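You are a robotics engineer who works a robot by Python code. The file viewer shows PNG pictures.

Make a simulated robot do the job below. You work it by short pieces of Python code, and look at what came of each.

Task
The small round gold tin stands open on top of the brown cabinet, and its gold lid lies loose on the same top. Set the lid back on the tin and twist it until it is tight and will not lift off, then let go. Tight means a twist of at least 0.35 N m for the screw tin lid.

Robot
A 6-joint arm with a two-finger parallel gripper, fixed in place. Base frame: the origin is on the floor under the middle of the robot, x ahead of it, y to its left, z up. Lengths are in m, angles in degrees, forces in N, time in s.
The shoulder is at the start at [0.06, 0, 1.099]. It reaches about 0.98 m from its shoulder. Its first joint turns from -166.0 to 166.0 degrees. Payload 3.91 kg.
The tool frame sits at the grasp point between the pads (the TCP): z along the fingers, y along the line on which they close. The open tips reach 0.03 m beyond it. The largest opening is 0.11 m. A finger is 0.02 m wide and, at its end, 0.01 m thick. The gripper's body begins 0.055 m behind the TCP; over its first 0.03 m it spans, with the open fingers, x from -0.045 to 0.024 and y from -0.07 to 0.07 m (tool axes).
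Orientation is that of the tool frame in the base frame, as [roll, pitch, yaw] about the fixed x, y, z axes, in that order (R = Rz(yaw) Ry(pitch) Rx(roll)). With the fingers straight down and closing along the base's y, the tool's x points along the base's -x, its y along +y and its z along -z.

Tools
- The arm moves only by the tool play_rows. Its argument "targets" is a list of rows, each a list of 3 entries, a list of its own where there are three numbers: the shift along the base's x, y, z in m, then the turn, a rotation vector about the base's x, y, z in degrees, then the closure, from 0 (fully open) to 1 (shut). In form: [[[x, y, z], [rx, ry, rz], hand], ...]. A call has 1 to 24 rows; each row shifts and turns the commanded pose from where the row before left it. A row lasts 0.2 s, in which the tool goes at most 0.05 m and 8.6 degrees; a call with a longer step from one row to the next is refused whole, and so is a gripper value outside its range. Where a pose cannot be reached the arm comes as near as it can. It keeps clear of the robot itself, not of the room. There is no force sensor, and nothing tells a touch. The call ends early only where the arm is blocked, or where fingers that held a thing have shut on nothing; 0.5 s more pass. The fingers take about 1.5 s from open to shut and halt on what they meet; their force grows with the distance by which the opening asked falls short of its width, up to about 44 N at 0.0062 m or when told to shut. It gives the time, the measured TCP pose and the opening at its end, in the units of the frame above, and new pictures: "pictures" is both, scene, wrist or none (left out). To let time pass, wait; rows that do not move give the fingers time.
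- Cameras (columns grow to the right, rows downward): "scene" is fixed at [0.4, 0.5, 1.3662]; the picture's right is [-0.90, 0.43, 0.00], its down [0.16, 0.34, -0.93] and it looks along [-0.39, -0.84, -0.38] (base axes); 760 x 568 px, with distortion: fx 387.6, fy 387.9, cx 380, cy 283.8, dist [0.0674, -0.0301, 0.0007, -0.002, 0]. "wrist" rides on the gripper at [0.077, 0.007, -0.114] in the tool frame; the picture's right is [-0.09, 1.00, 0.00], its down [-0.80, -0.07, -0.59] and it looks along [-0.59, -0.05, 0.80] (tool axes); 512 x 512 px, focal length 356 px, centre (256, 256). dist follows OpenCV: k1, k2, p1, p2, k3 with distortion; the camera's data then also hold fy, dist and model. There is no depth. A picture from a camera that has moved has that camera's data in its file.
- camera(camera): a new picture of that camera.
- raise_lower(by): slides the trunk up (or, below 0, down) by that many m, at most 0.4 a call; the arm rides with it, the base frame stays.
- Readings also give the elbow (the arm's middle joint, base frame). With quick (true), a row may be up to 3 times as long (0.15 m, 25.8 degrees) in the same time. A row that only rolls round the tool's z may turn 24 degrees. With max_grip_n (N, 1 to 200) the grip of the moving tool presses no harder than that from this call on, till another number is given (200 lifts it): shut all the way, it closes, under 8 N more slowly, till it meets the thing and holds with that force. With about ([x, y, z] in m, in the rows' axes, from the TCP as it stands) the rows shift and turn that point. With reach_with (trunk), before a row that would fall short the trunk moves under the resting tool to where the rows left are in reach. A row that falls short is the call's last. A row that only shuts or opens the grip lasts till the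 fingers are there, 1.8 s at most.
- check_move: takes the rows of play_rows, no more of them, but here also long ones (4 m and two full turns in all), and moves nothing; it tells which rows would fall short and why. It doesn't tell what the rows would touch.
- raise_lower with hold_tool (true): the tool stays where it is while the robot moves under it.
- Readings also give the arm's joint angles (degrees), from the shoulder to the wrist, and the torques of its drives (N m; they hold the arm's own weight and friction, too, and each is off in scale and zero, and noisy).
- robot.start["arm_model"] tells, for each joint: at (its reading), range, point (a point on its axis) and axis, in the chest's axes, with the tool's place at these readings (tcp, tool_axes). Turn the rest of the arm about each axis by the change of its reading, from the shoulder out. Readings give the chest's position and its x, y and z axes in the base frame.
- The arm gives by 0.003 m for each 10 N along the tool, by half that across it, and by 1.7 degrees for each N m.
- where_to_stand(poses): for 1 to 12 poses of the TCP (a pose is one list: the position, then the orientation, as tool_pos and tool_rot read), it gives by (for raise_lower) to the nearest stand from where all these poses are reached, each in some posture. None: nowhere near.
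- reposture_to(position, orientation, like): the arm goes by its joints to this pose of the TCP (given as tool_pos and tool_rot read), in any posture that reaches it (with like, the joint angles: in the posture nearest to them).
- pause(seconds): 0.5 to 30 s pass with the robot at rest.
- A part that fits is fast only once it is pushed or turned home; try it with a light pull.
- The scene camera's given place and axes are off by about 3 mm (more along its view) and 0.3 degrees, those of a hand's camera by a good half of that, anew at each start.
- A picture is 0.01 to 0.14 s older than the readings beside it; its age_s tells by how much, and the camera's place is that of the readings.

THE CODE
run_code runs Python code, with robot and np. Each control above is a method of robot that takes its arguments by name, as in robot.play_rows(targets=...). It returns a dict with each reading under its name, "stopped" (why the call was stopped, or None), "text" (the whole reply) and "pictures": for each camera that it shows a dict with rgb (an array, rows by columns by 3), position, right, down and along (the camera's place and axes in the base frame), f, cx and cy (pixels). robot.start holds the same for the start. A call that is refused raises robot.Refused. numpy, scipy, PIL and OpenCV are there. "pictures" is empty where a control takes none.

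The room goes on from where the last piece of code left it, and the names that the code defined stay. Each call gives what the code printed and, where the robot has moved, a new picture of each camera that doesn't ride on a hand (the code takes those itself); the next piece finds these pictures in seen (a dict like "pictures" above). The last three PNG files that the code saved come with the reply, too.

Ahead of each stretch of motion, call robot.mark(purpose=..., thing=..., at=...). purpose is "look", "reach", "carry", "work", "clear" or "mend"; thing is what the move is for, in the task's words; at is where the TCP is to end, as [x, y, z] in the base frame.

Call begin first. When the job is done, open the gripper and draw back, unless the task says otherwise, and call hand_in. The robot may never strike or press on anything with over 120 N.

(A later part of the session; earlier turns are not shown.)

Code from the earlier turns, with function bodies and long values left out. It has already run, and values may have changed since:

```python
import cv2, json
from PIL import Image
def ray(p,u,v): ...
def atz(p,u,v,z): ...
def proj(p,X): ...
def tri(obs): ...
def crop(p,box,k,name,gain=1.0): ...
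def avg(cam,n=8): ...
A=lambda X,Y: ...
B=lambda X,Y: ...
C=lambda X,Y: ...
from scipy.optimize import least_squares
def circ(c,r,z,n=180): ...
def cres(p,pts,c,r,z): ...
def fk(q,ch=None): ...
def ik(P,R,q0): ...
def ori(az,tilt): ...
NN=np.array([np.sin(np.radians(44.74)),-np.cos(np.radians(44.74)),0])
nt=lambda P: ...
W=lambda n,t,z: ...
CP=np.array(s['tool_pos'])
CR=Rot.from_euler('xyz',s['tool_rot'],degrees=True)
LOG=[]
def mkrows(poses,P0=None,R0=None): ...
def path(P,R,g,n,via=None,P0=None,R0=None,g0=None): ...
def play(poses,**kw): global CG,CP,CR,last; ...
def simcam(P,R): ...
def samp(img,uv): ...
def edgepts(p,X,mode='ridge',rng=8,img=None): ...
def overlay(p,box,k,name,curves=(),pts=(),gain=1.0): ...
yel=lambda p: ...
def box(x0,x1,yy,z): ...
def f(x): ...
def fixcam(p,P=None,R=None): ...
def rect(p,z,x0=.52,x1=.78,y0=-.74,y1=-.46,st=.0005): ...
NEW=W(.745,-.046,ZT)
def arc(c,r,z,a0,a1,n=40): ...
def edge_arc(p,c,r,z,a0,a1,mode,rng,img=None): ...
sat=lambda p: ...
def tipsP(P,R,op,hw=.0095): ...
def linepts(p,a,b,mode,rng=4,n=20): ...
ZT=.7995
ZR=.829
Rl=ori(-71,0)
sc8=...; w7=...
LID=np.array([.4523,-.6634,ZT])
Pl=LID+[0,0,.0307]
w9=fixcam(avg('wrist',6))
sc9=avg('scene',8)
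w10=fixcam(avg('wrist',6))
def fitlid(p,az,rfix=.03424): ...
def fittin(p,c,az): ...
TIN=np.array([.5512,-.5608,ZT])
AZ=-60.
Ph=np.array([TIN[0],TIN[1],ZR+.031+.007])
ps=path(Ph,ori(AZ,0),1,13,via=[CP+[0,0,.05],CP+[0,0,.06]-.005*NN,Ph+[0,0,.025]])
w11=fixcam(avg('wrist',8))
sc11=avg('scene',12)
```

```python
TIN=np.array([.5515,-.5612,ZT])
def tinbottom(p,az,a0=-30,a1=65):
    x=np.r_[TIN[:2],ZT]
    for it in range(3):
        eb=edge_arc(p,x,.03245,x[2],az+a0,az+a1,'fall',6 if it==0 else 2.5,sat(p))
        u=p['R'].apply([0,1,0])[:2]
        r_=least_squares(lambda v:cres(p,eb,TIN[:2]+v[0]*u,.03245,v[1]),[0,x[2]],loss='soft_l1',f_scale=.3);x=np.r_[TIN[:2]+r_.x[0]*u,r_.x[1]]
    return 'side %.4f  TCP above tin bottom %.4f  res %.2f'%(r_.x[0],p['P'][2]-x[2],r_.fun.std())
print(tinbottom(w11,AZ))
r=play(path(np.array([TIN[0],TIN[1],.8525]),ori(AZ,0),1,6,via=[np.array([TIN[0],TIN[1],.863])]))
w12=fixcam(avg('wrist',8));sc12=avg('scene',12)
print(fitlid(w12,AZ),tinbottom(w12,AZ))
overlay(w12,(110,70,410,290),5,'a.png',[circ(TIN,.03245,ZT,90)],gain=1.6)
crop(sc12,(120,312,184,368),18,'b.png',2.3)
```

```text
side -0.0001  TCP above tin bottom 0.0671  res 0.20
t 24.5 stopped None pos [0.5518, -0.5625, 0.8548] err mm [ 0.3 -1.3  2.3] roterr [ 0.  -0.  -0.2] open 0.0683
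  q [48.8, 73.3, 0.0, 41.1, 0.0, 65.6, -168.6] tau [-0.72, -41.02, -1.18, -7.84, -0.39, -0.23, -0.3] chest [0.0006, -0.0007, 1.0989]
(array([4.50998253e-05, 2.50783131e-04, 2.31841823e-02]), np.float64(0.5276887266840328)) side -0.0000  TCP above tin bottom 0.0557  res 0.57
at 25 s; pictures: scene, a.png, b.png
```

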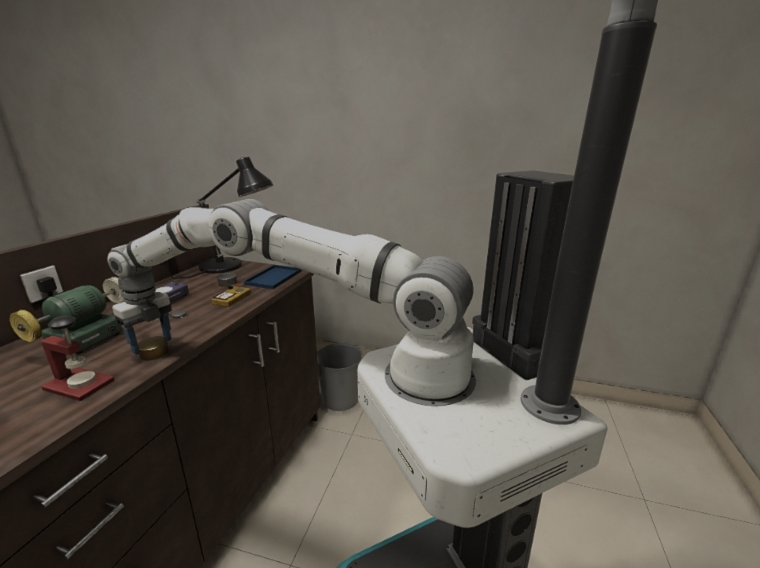

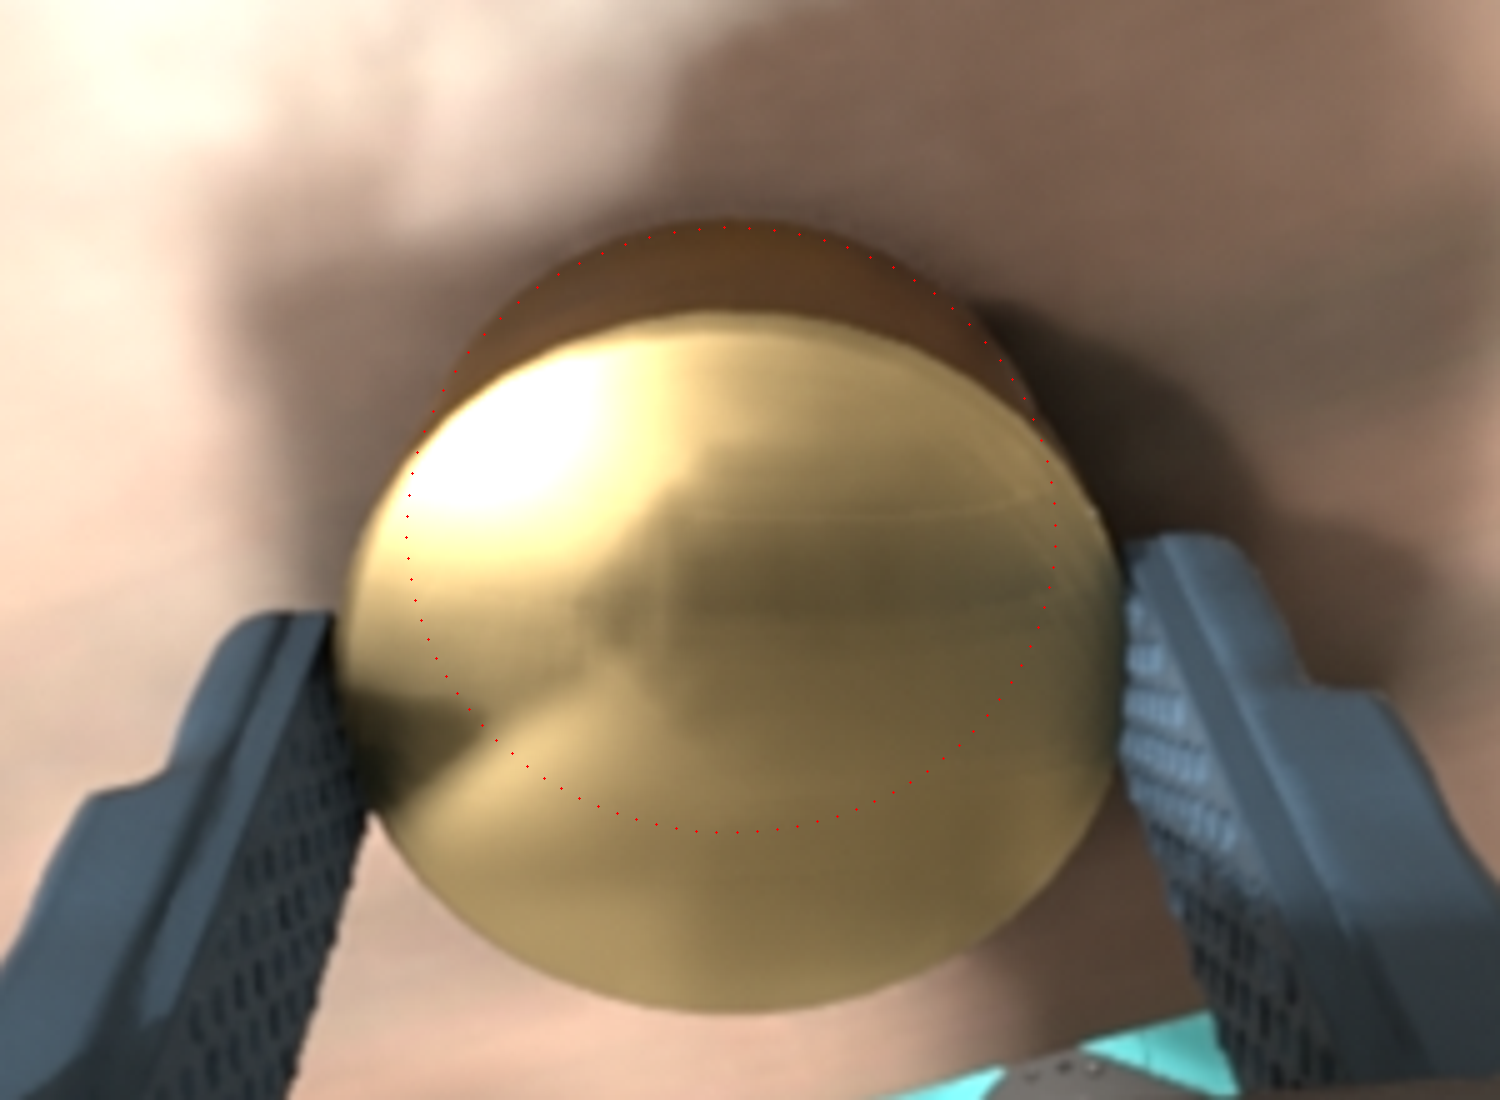

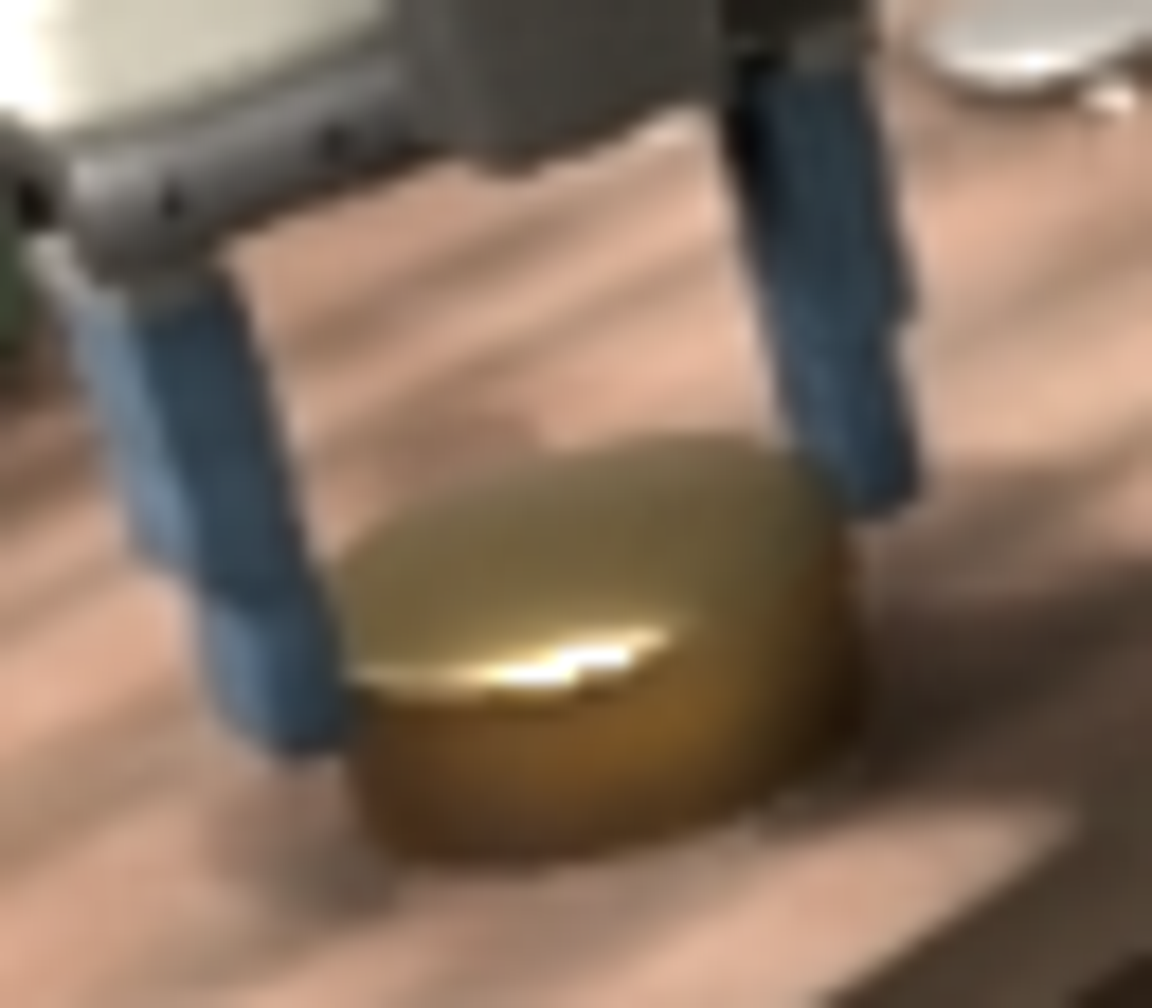

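```python
def twist(steps,dz=None):
    global AZ
    ps=[];P=CP.copy();dz=list(dz or [])
    for i,a in enumerate(steps):
        AZ-=a
        if i<len(dz):P=P+[0,0,dz[i]]
        ps.append((P.copy(),ori(AZ,0),1.0))
    return play(ps)
robot.mark(purpose='work',thing='gold lid',at=[float(TIN[0]),float(TIN[1]),.853])
r=twist([3,6,8]+[14]*9+[7],dz=[-.002]*3)
w13=fixcam(avg('wrist',8));sc13=avg('scene',12)
print(AZ,fitlid(w13,AZ),tinbottom(w13,AZ))
overlay(w13,(110,70,410,290),5,'a.png',[circ(TIN,.03245,ZT,90)],gain=1.6)
crop(sc13,(40,260,220,400),7,'b.png',2.0)
```

```text
t 27.5 stopped None pos [0.5523, -0.5625, 0.8522] err mm [ 0.8 -1.3  5.7] roterr [-0.17  0.1   0.2 ] open 0.0683
  q [48.8, 73.6, 0.0, 40.8, -0.2, 65.4, -18.9] tau [-2.72, -30.86, -0.75, -3.77, 0.56, -0.13, -0.08] chest [-0.0004, 0.0003, 1.0988]
-210.0 (array([1.95896655e-05, 1.06441794e-04, 2.32921238e-02]), np.float64(0.564614108765724)) side -0.0006  TCP above tin bottom 0.0543  res 0.98
at 28 s; pictures: scene, a.png, b.png
```

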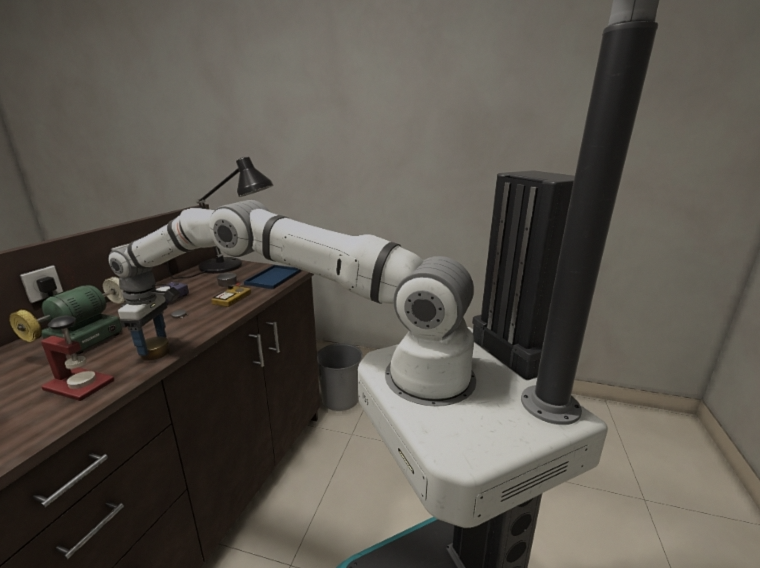

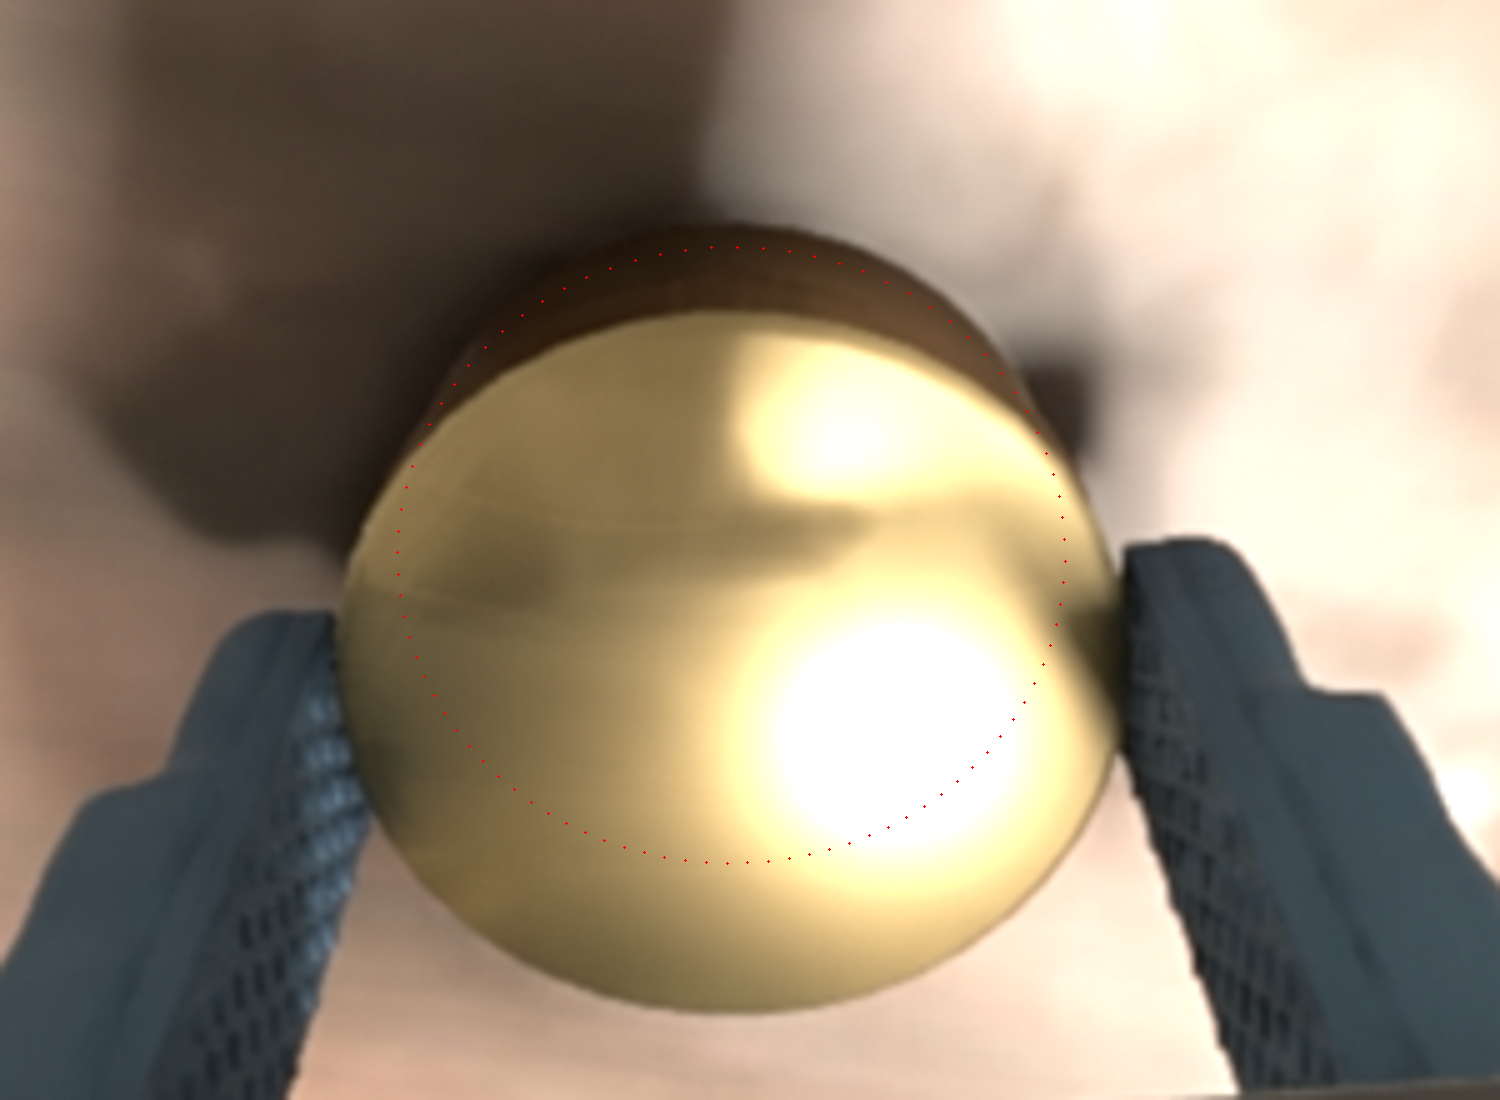

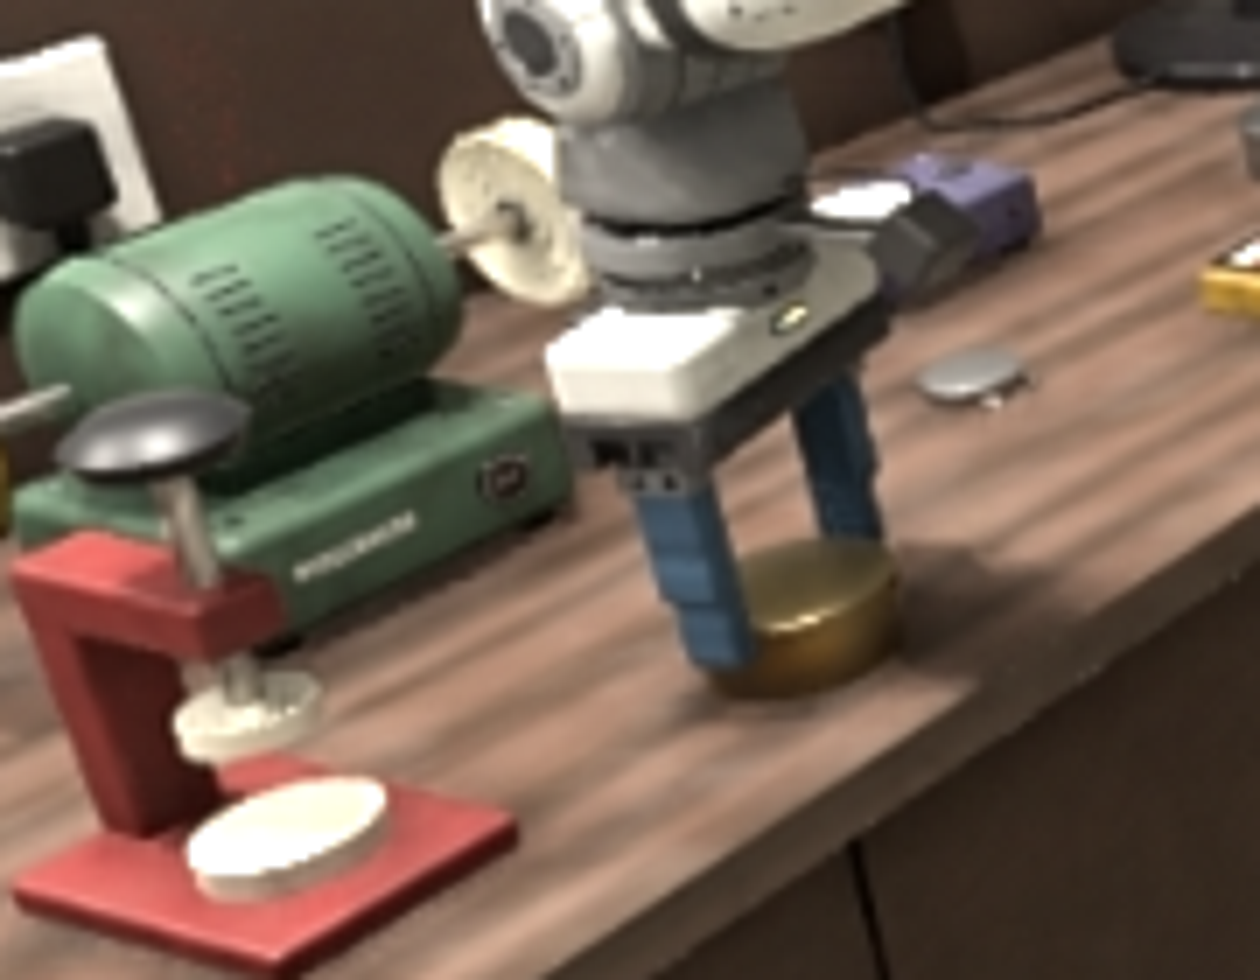

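```python
r=twist([4,8,8]+[14]*7+[7],dz=[-.002]*3)
w14=fixcam(avg('wrist',8));sc14=avg('scene',12)
print(AZ,fitlid(w14,AZ),tinbottom(w14,AZ))
crop(w14,(110,70,410,290),5,'a.png',gain=1.6)
crop(sc14,(40,260,220,400),7,'b.png',2.0)
```

```text
t 30.1 stopped None pos [0.5519, -0.5626, 0.8519] err mm [ 0.4 -1.4 11.4] roterr [-0.4  -0.08  0.6 ] open 0.0683
  q [48.9, 73.8, 0.0, 40.6, -0.2, 65.3, 105.6] tau [-2.25, -20.81, -1.75, -1.15, 0.37, -0.48, -0.05] chest [0.0001, -0.0002, 1.0994]
-335.0 (array([0.00067419, 0.00011207, 0.02074863]), np.float64(0.8679809083114637)) side -0.0023  TCP above tin bottom 0.0339  res 1.40
at 30 s; pictures: scene, a.png, b.png
```

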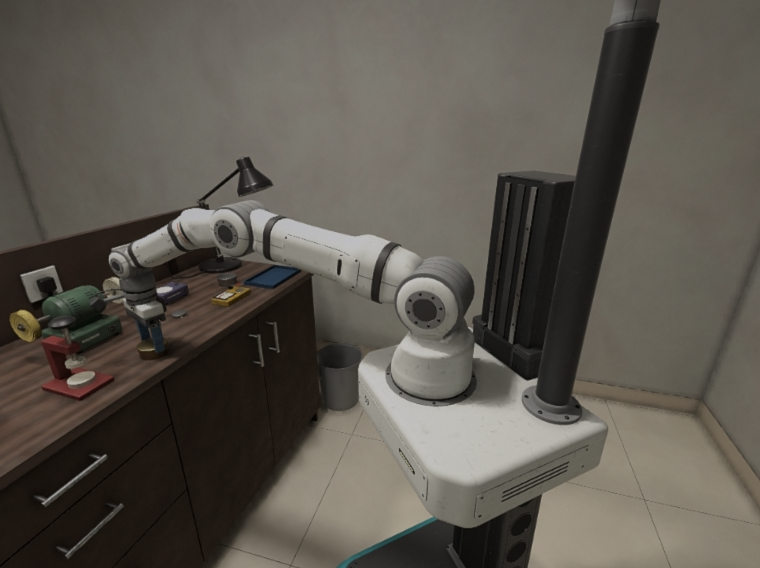

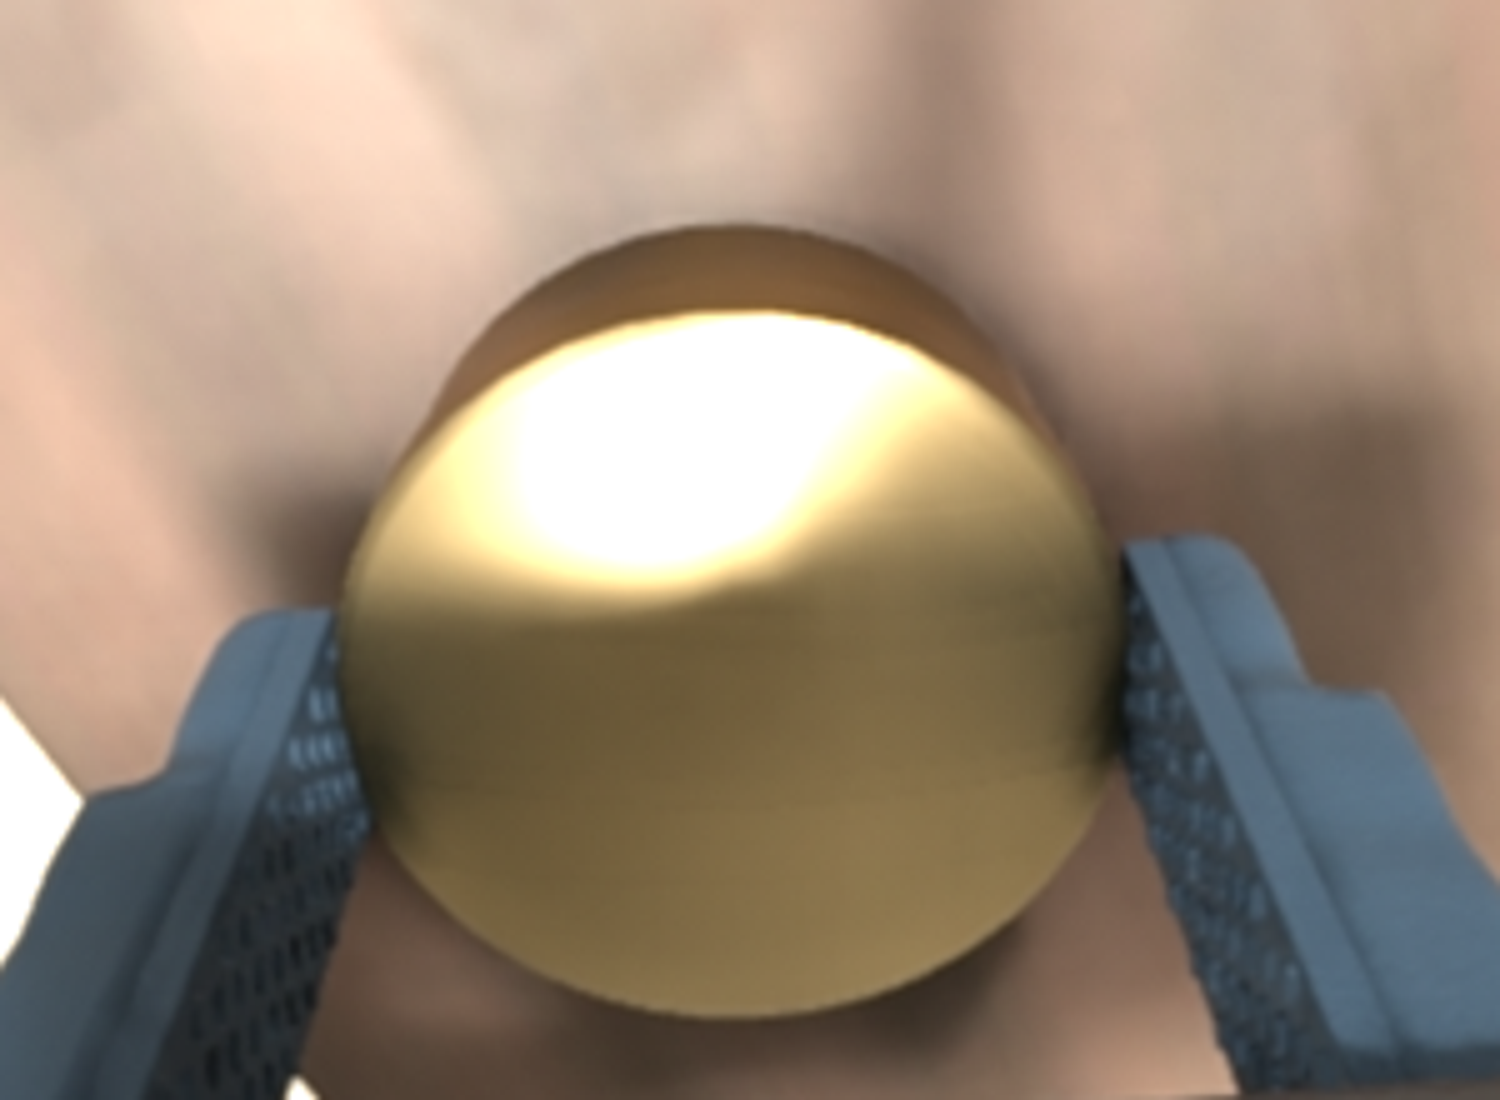

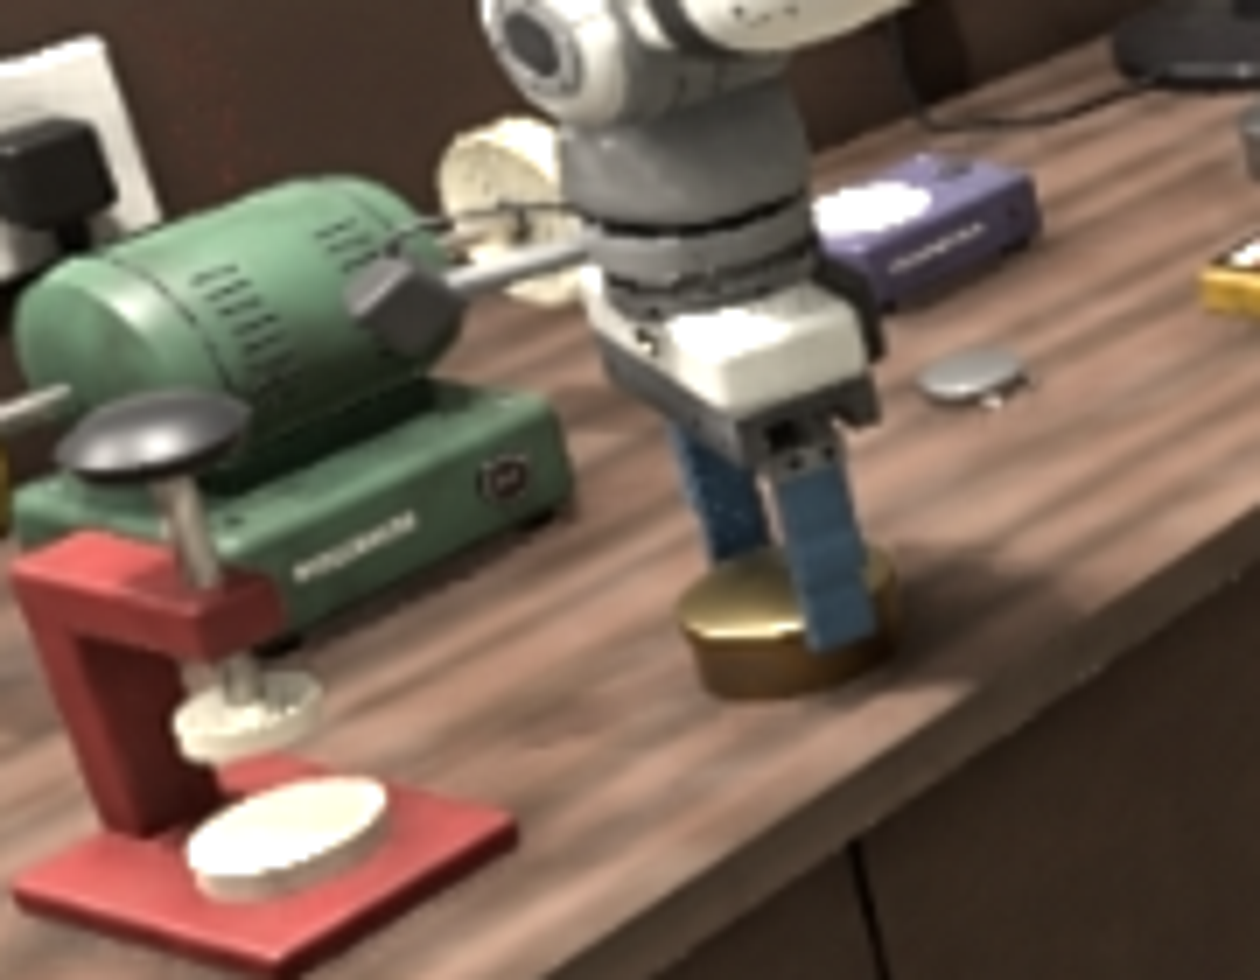

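```python
T0=np.mean([l[3]['joint torques'][6] for l in LOG[:11]]);print('zero',T0,np.std([l[3]['joint torques'][6] for l in LOG[:11]]))
r=twist([6,10,10,6])
w15=fixcam(avg('wrist',8));sc15=avg('scene',12)
if r['joint torques'][6]-T0<0.5:
    r=twist([6,9,9,6])
w16=fixcam(avg('wrist',8));sc16=avg('scene',12)
print(AZ)
def strip(ps,name,box=(170,100,345,175),k=6,gain=2.2):
    a=np.vstack([p['rgb'][box[1]:box[3],box[0]:box[2]] for p in ps]);a=np.clip(a*gain,0,255).astype(np.uint8)
    Image.fromarray(a).resize((a.shape[1]*k,a.shape[0]*k),Image.BICUBIC).save(name)
strip([w14,w15,w16],'a.png')
crop(sc16,(40,260,220,400),7,'b.png',2.0)
```

```text
zero -0.19090909090909092 0.060970118680389866
t 31.3 stopped None pos [0.5522, -0.5623, 0.8518] err mm [ 0.7 -1.1 11.3] roterr [-0.31 -0.06  0.6 ] open 0.0683
  q [48.8, 74.0, 0.0, 40.1, -0.2, 65.8, 137.7] tau [-3.02, -22.64, -1.02, -0.53, 0.31, -0.84, 0.04] chest [0.0001, -0.0002, 1.0993]
t 32.4 stopped None pos [0.5521, -0.5626, 0.852] err mm [ 0.6 -1.4 11.5] roterr [-0.44 -0.42  0.7 ] open 0.0683
  q [48.9, 73.8, 0.0, 40.6, 0.0, 65.1, 167.6] tau [-1.33, -20.95, -1.43, 0.65, 0.0, 0.03, 0.11] chest [0.0003, -0.0002, 1.0994]
-397.0
at 32 s; pictures: scene, a.png, b.png
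```

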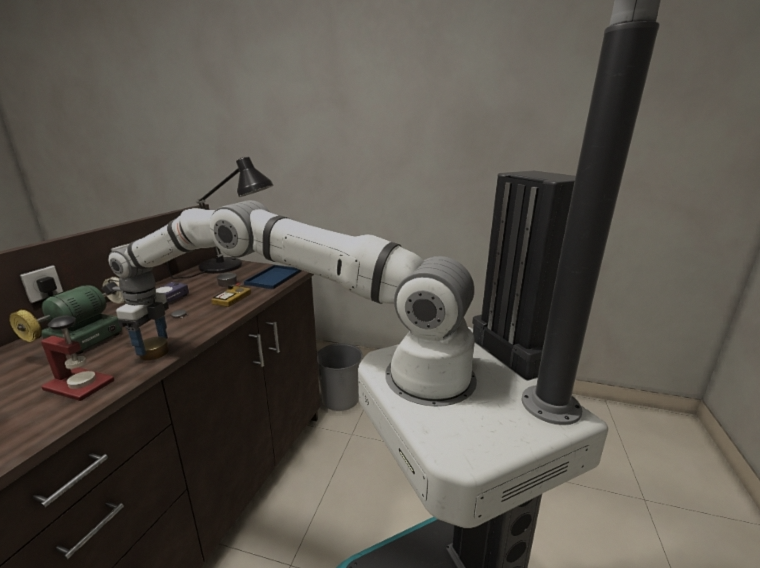

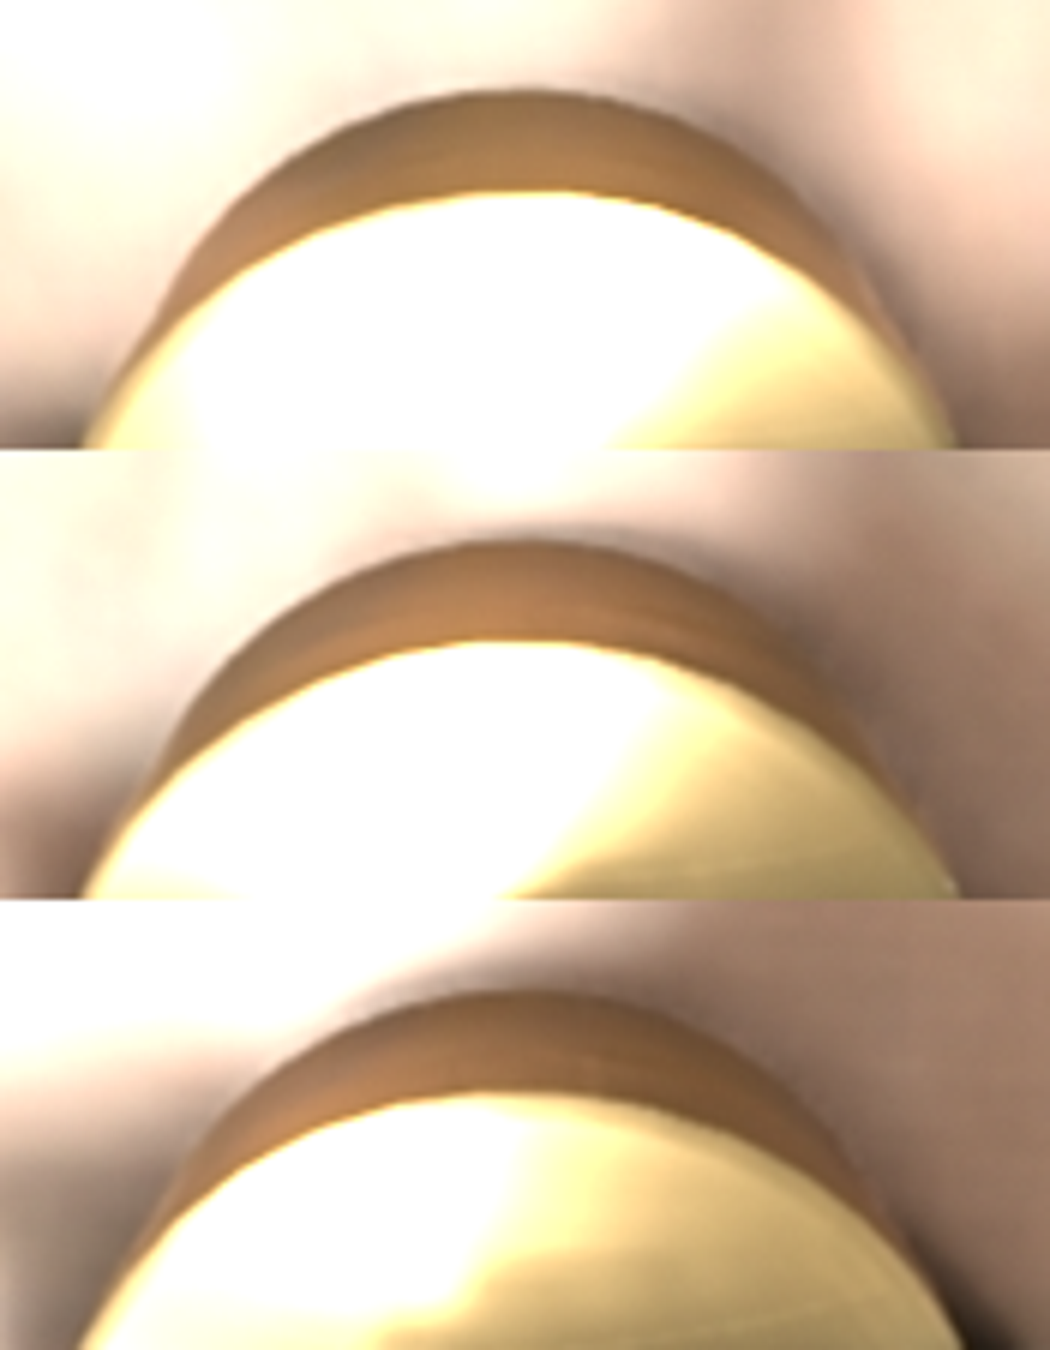

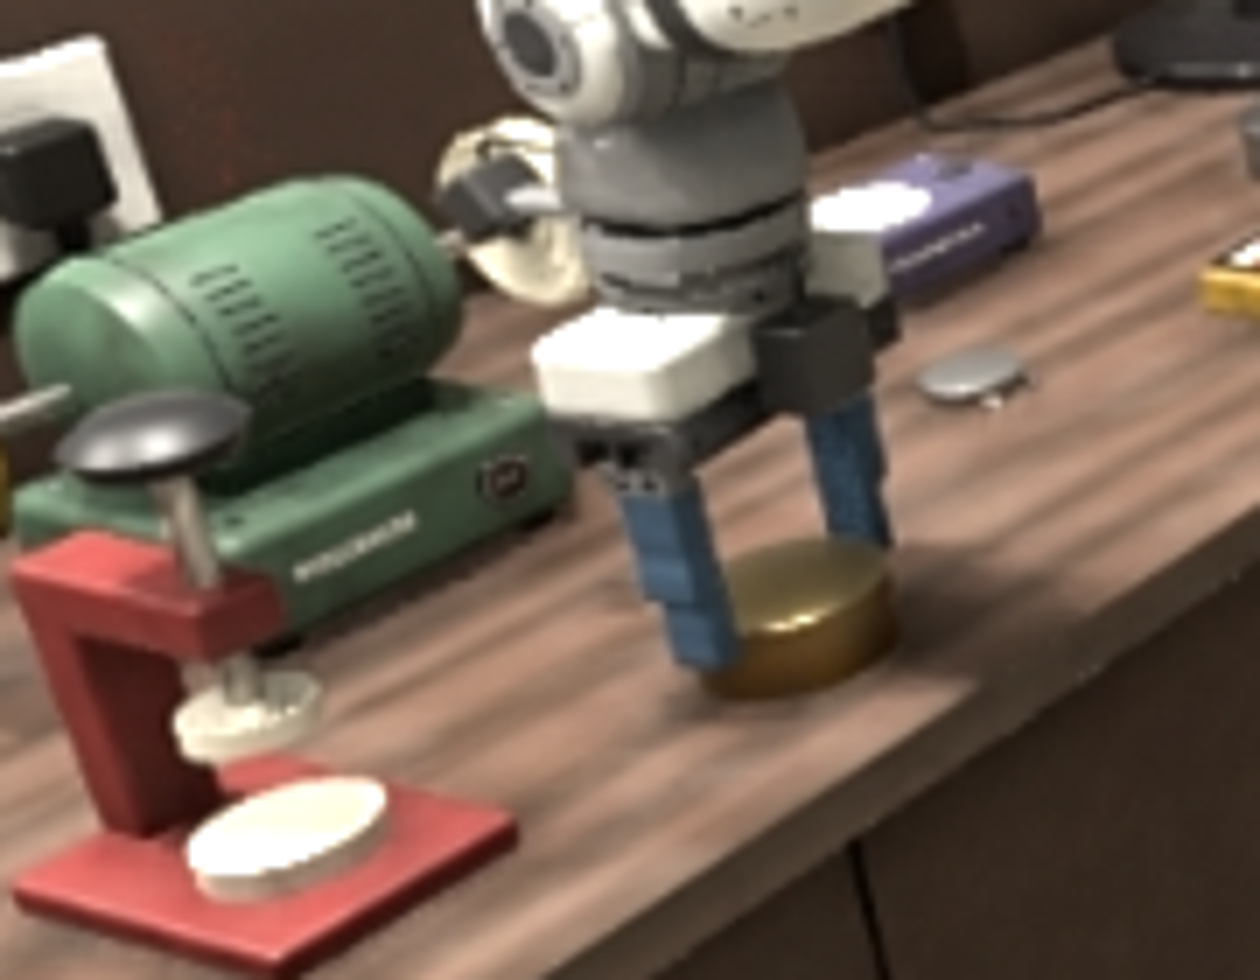

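```python
def unwrap(p,az,h,z0=.002,z1=.015):
    a=np.radians(az+np.arange(60,-60.1,-.25));z=np.linspace(z0,z1,40)
    Aa,Z=np.meshgrid(a,z);c=p['P']
    X=np.stack([c[0]+.03245*np.cos(Aa),c[1]+.03245*np.sin(Aa),c[2]-h+Z],-1)
    uv=proj(p,X.reshape(-1,3)).reshape(X.shape[:2]+(2,)).astype(np.float32)-.5
    return cv2.remap(p['rgb'].astype(np.float32),uv[...,0],uv[...,1],cv2.INTER_CUBIC)
w16=fixcam(avg('wrist',24));sc16=avg('scene',24)
def showun(U,name):
    rows=[]
    for u in U:
        ch=u/u.sum(2,keepdims=True);g=np.clip((ch-[.50,.32,.18])*9+.5,0,1)*255
        rows+= [np.hstack([np.clip(u/u.mean()*110,0,255),g]),np.zeros((3,u.shape[1]*2,3))]
    a=np.vstack(rows).astype(np.uint8);Image.fromarray(a).resize((int(a.shape[1]*1.5),a.shape[0]*3),Image.BICUBIC).save(name)
U=[unwrap(w7,-62,.0415),unwrap(w11,-60,.0675),unwrap(w12,-60,.0557),unwrap(w13,-210,.054),unwrap(w14,-335,.0535),unwrap(w15,-367,.0535),unwrap(w16,-397,.0535)]
showun(U,'a.png')
def scs(L,name):
    t=[p['rgb'][332:364,134:172] for p in L]
    a=np.hstack(t);ch=a/a.sum(2,keepdims=True)
    a=np.vstack([np.clip(a*3,0,255),np.clip((ch-[.50,.32,.18])*6+.5,0,1)*255]).astype(np.uint8)
    Image.fromarray(a).resize((a.shape[1]*8,a.shape[0]*8),Image.BICUBIC).save(name)
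scs([sc8,sc12,sc13,sc14,sc15,sc16],'b.png')
for nm,p in dict(w11=w11,w12=w12,w13=w13,w14=w14,w15=w15,w16=w16).items():
    out=[]
    for v0 in (114 if nm!='w11' else 106,132,273):
        v=np.arange(v0-4,v0+4,.05);g=p['rgb'][...,2] if v0<120 else (p['rgb'][...,1] if v0<200 else yel(p))
        pr=np.mean([samp(g,np.stack([np.full(len(v),u),v],1)) for u in range(251,263)],0)
        out.append(round(v[np.abs(np.gradient(pr)).argmax()],2))
    print(nm,out)
```

```text
w11 [np.float64(106.1), np.float64(132.65), np.float64(272.4)]
w12 [np.float64(113.9), np.float64(132.65), np.float64(272.55)]
w13 [np.float64(114.8), np.float64(132.45), np.float64(272.45)]
w14 [np.float64(115.0), np.float64(132.85), np.float64(275.1)]
w15 [np.float64(115.0), np.float64(132.75), np.float64(273.05)]
w16 [np.float64(115.05), np.float64(132.45), np.float64(272.9)]
at 32 s; pictures: a.png, b.png
```

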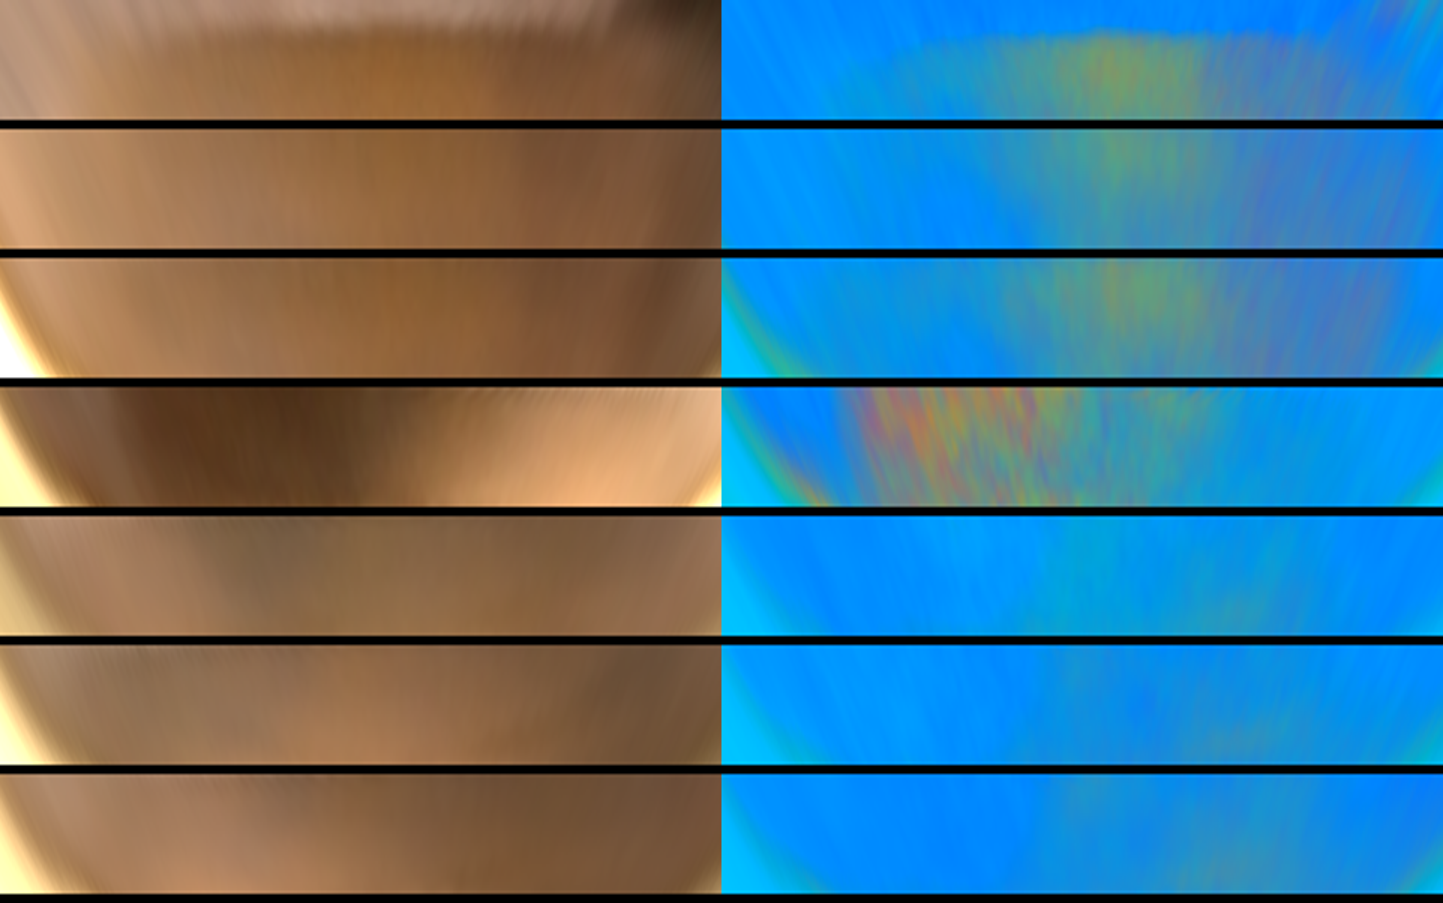

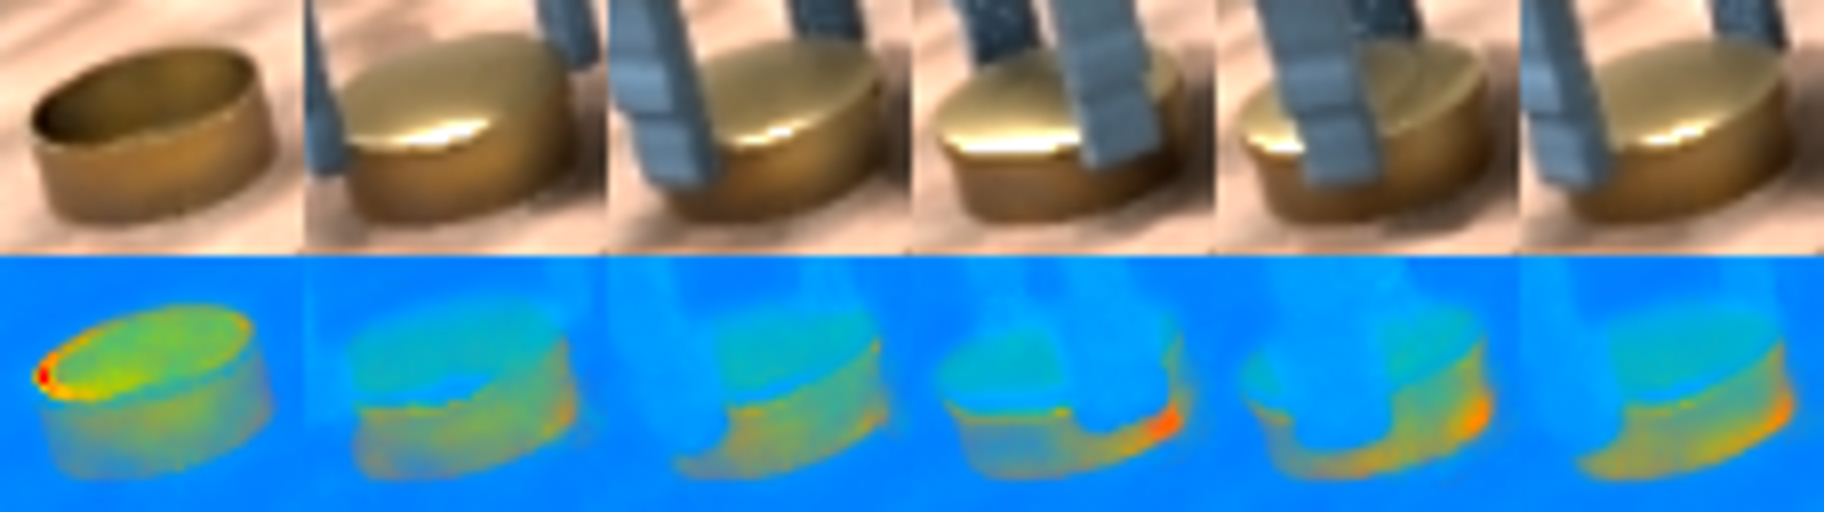

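```python
Pu=np.array([TIN[0],TIN[1],.8595])
robot.mark(purpose='work',thing='gold lid',at=[float(v) for v in Pu])
r=play(path(Pu,CR,1,5))
w17=fixcam(avg('wrist',12));sc17=avg('scene',12)
def rowsof(p):
    out=[]
    for v0 in (114,132):
        v=np.arange(v0-5,v0+5,.05);g=p['rgb'][...,2] if v0<120 else p['rgb'][...,1]
        pr=np.mean([samp(g,np.stack([np.full(len(v),u),v],1)) for u in range(251,263)],0)
        out.append(float(round(v[np.abs(np.gradient(pr)).argmax()],2)))
    return out
print(rowsof(w16),rowsof(w17))
strip([w16,w17],'a.png',gain=1.8);scs([sc12,sc16,sc17],'b.png')
```

```text
t 33.7 stopped None pos [0.5507, -0.5623, 0.8591] err mm [-0.8 -1.1 -0.4] roterr [-0.2 -0.1  0.2] open 0.0683
  q [48.8, 72.6, 0.0, 41.8, -0.1, 65.4, 168.1] tau [-1.46, -43.41, -1.17, -8.08, -0.09, -0.15, -0.19] chest [0.0009, -0.0002, 1.0991]
[115.05, 132.45] [109.0, 132.25]
at 34 s; pictures: scene, a.png, b.png
```

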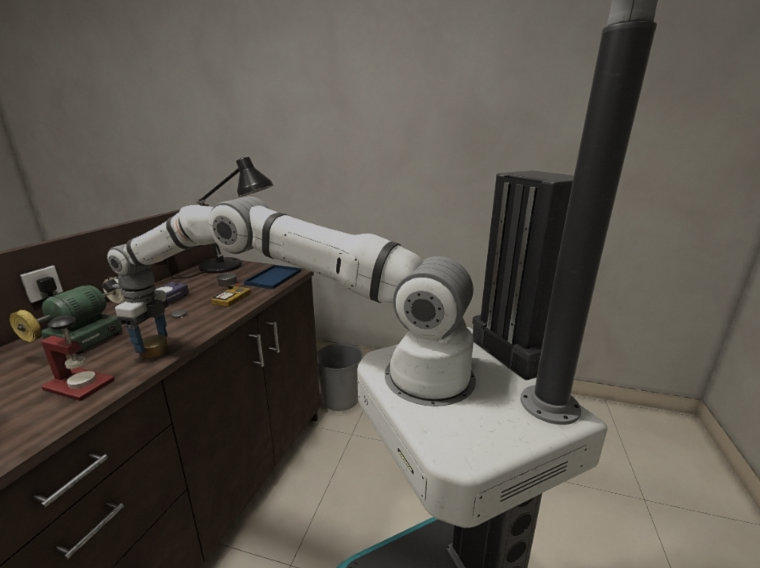

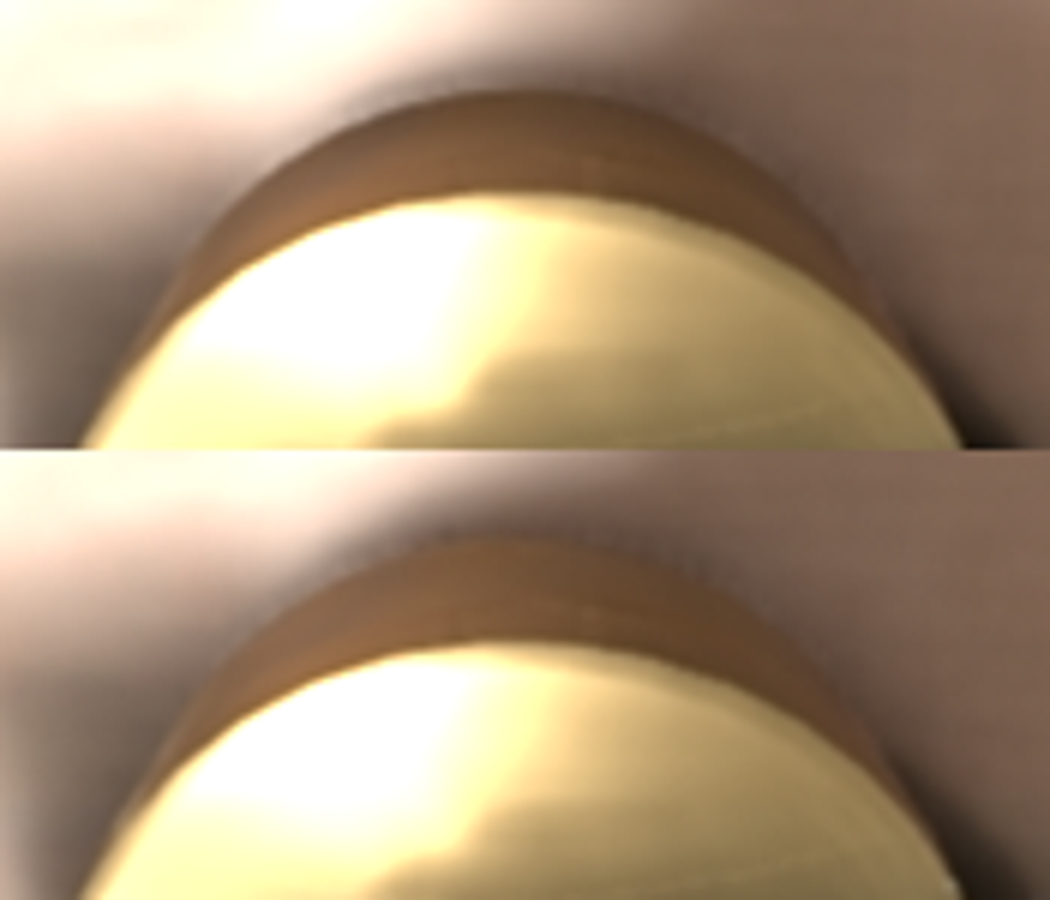

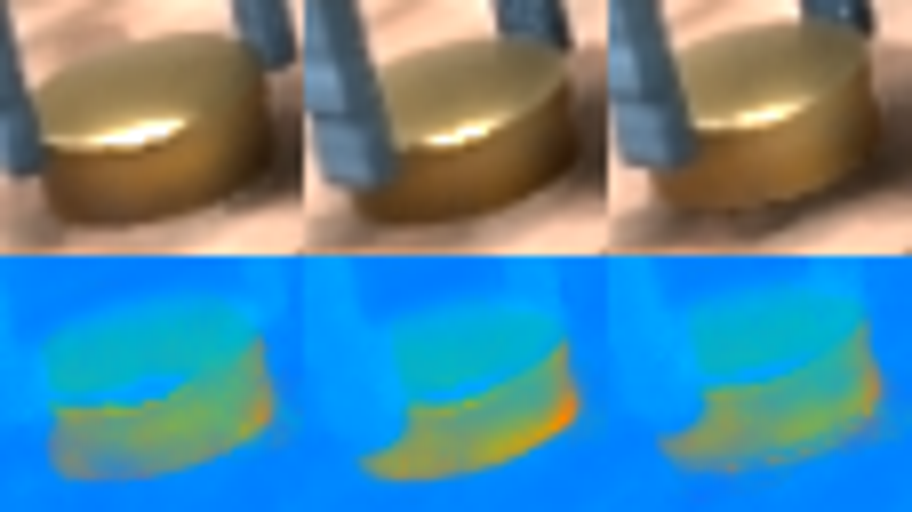

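```python
robot.mark(purpose='work',thing='gold lid',at=[float(TIN[0]),float(TIN[1]),.852])
steps=[-9,-18,-20,-20,-18,-11,-4]+[0]*7
dz=[0]*6+[-.001,-.003,-.004,-.0045,-.0045,-.0045,-.004,-.002]
r=twist(steps,dz)
w18=fixcam(avg('wrist',12));sc18=avg('scene',12)
print(AZ,CP,rowsof(w18))
crop(w18,(110,70,410,290),4,'a.png',gain=1.4)
crop(sc18,(40,260,220,400),7,'b.png',2.0)
```

```text
t 36.6 stopped None pos [0.5516, -0.5618, 0.8514] err mm [ 0.1 -0.6 19.4] roterr [-0.14 -0.27  0.1 ] open 0.0683
  q [48.8, 74.5, 0.0, 39.5, 0.1, 66.0, 68.0] tau [-1.41, -7.93, -1.35, 3.87, -0.5, -1.06, -0.19] chest [-0.0031, 0.0022, 1.0992]
-297.0 [ 0.5515 -0.5612  0.832 ] [115.05, 132.65]
at 37 s; pictures: scene, a.png, b.png
```

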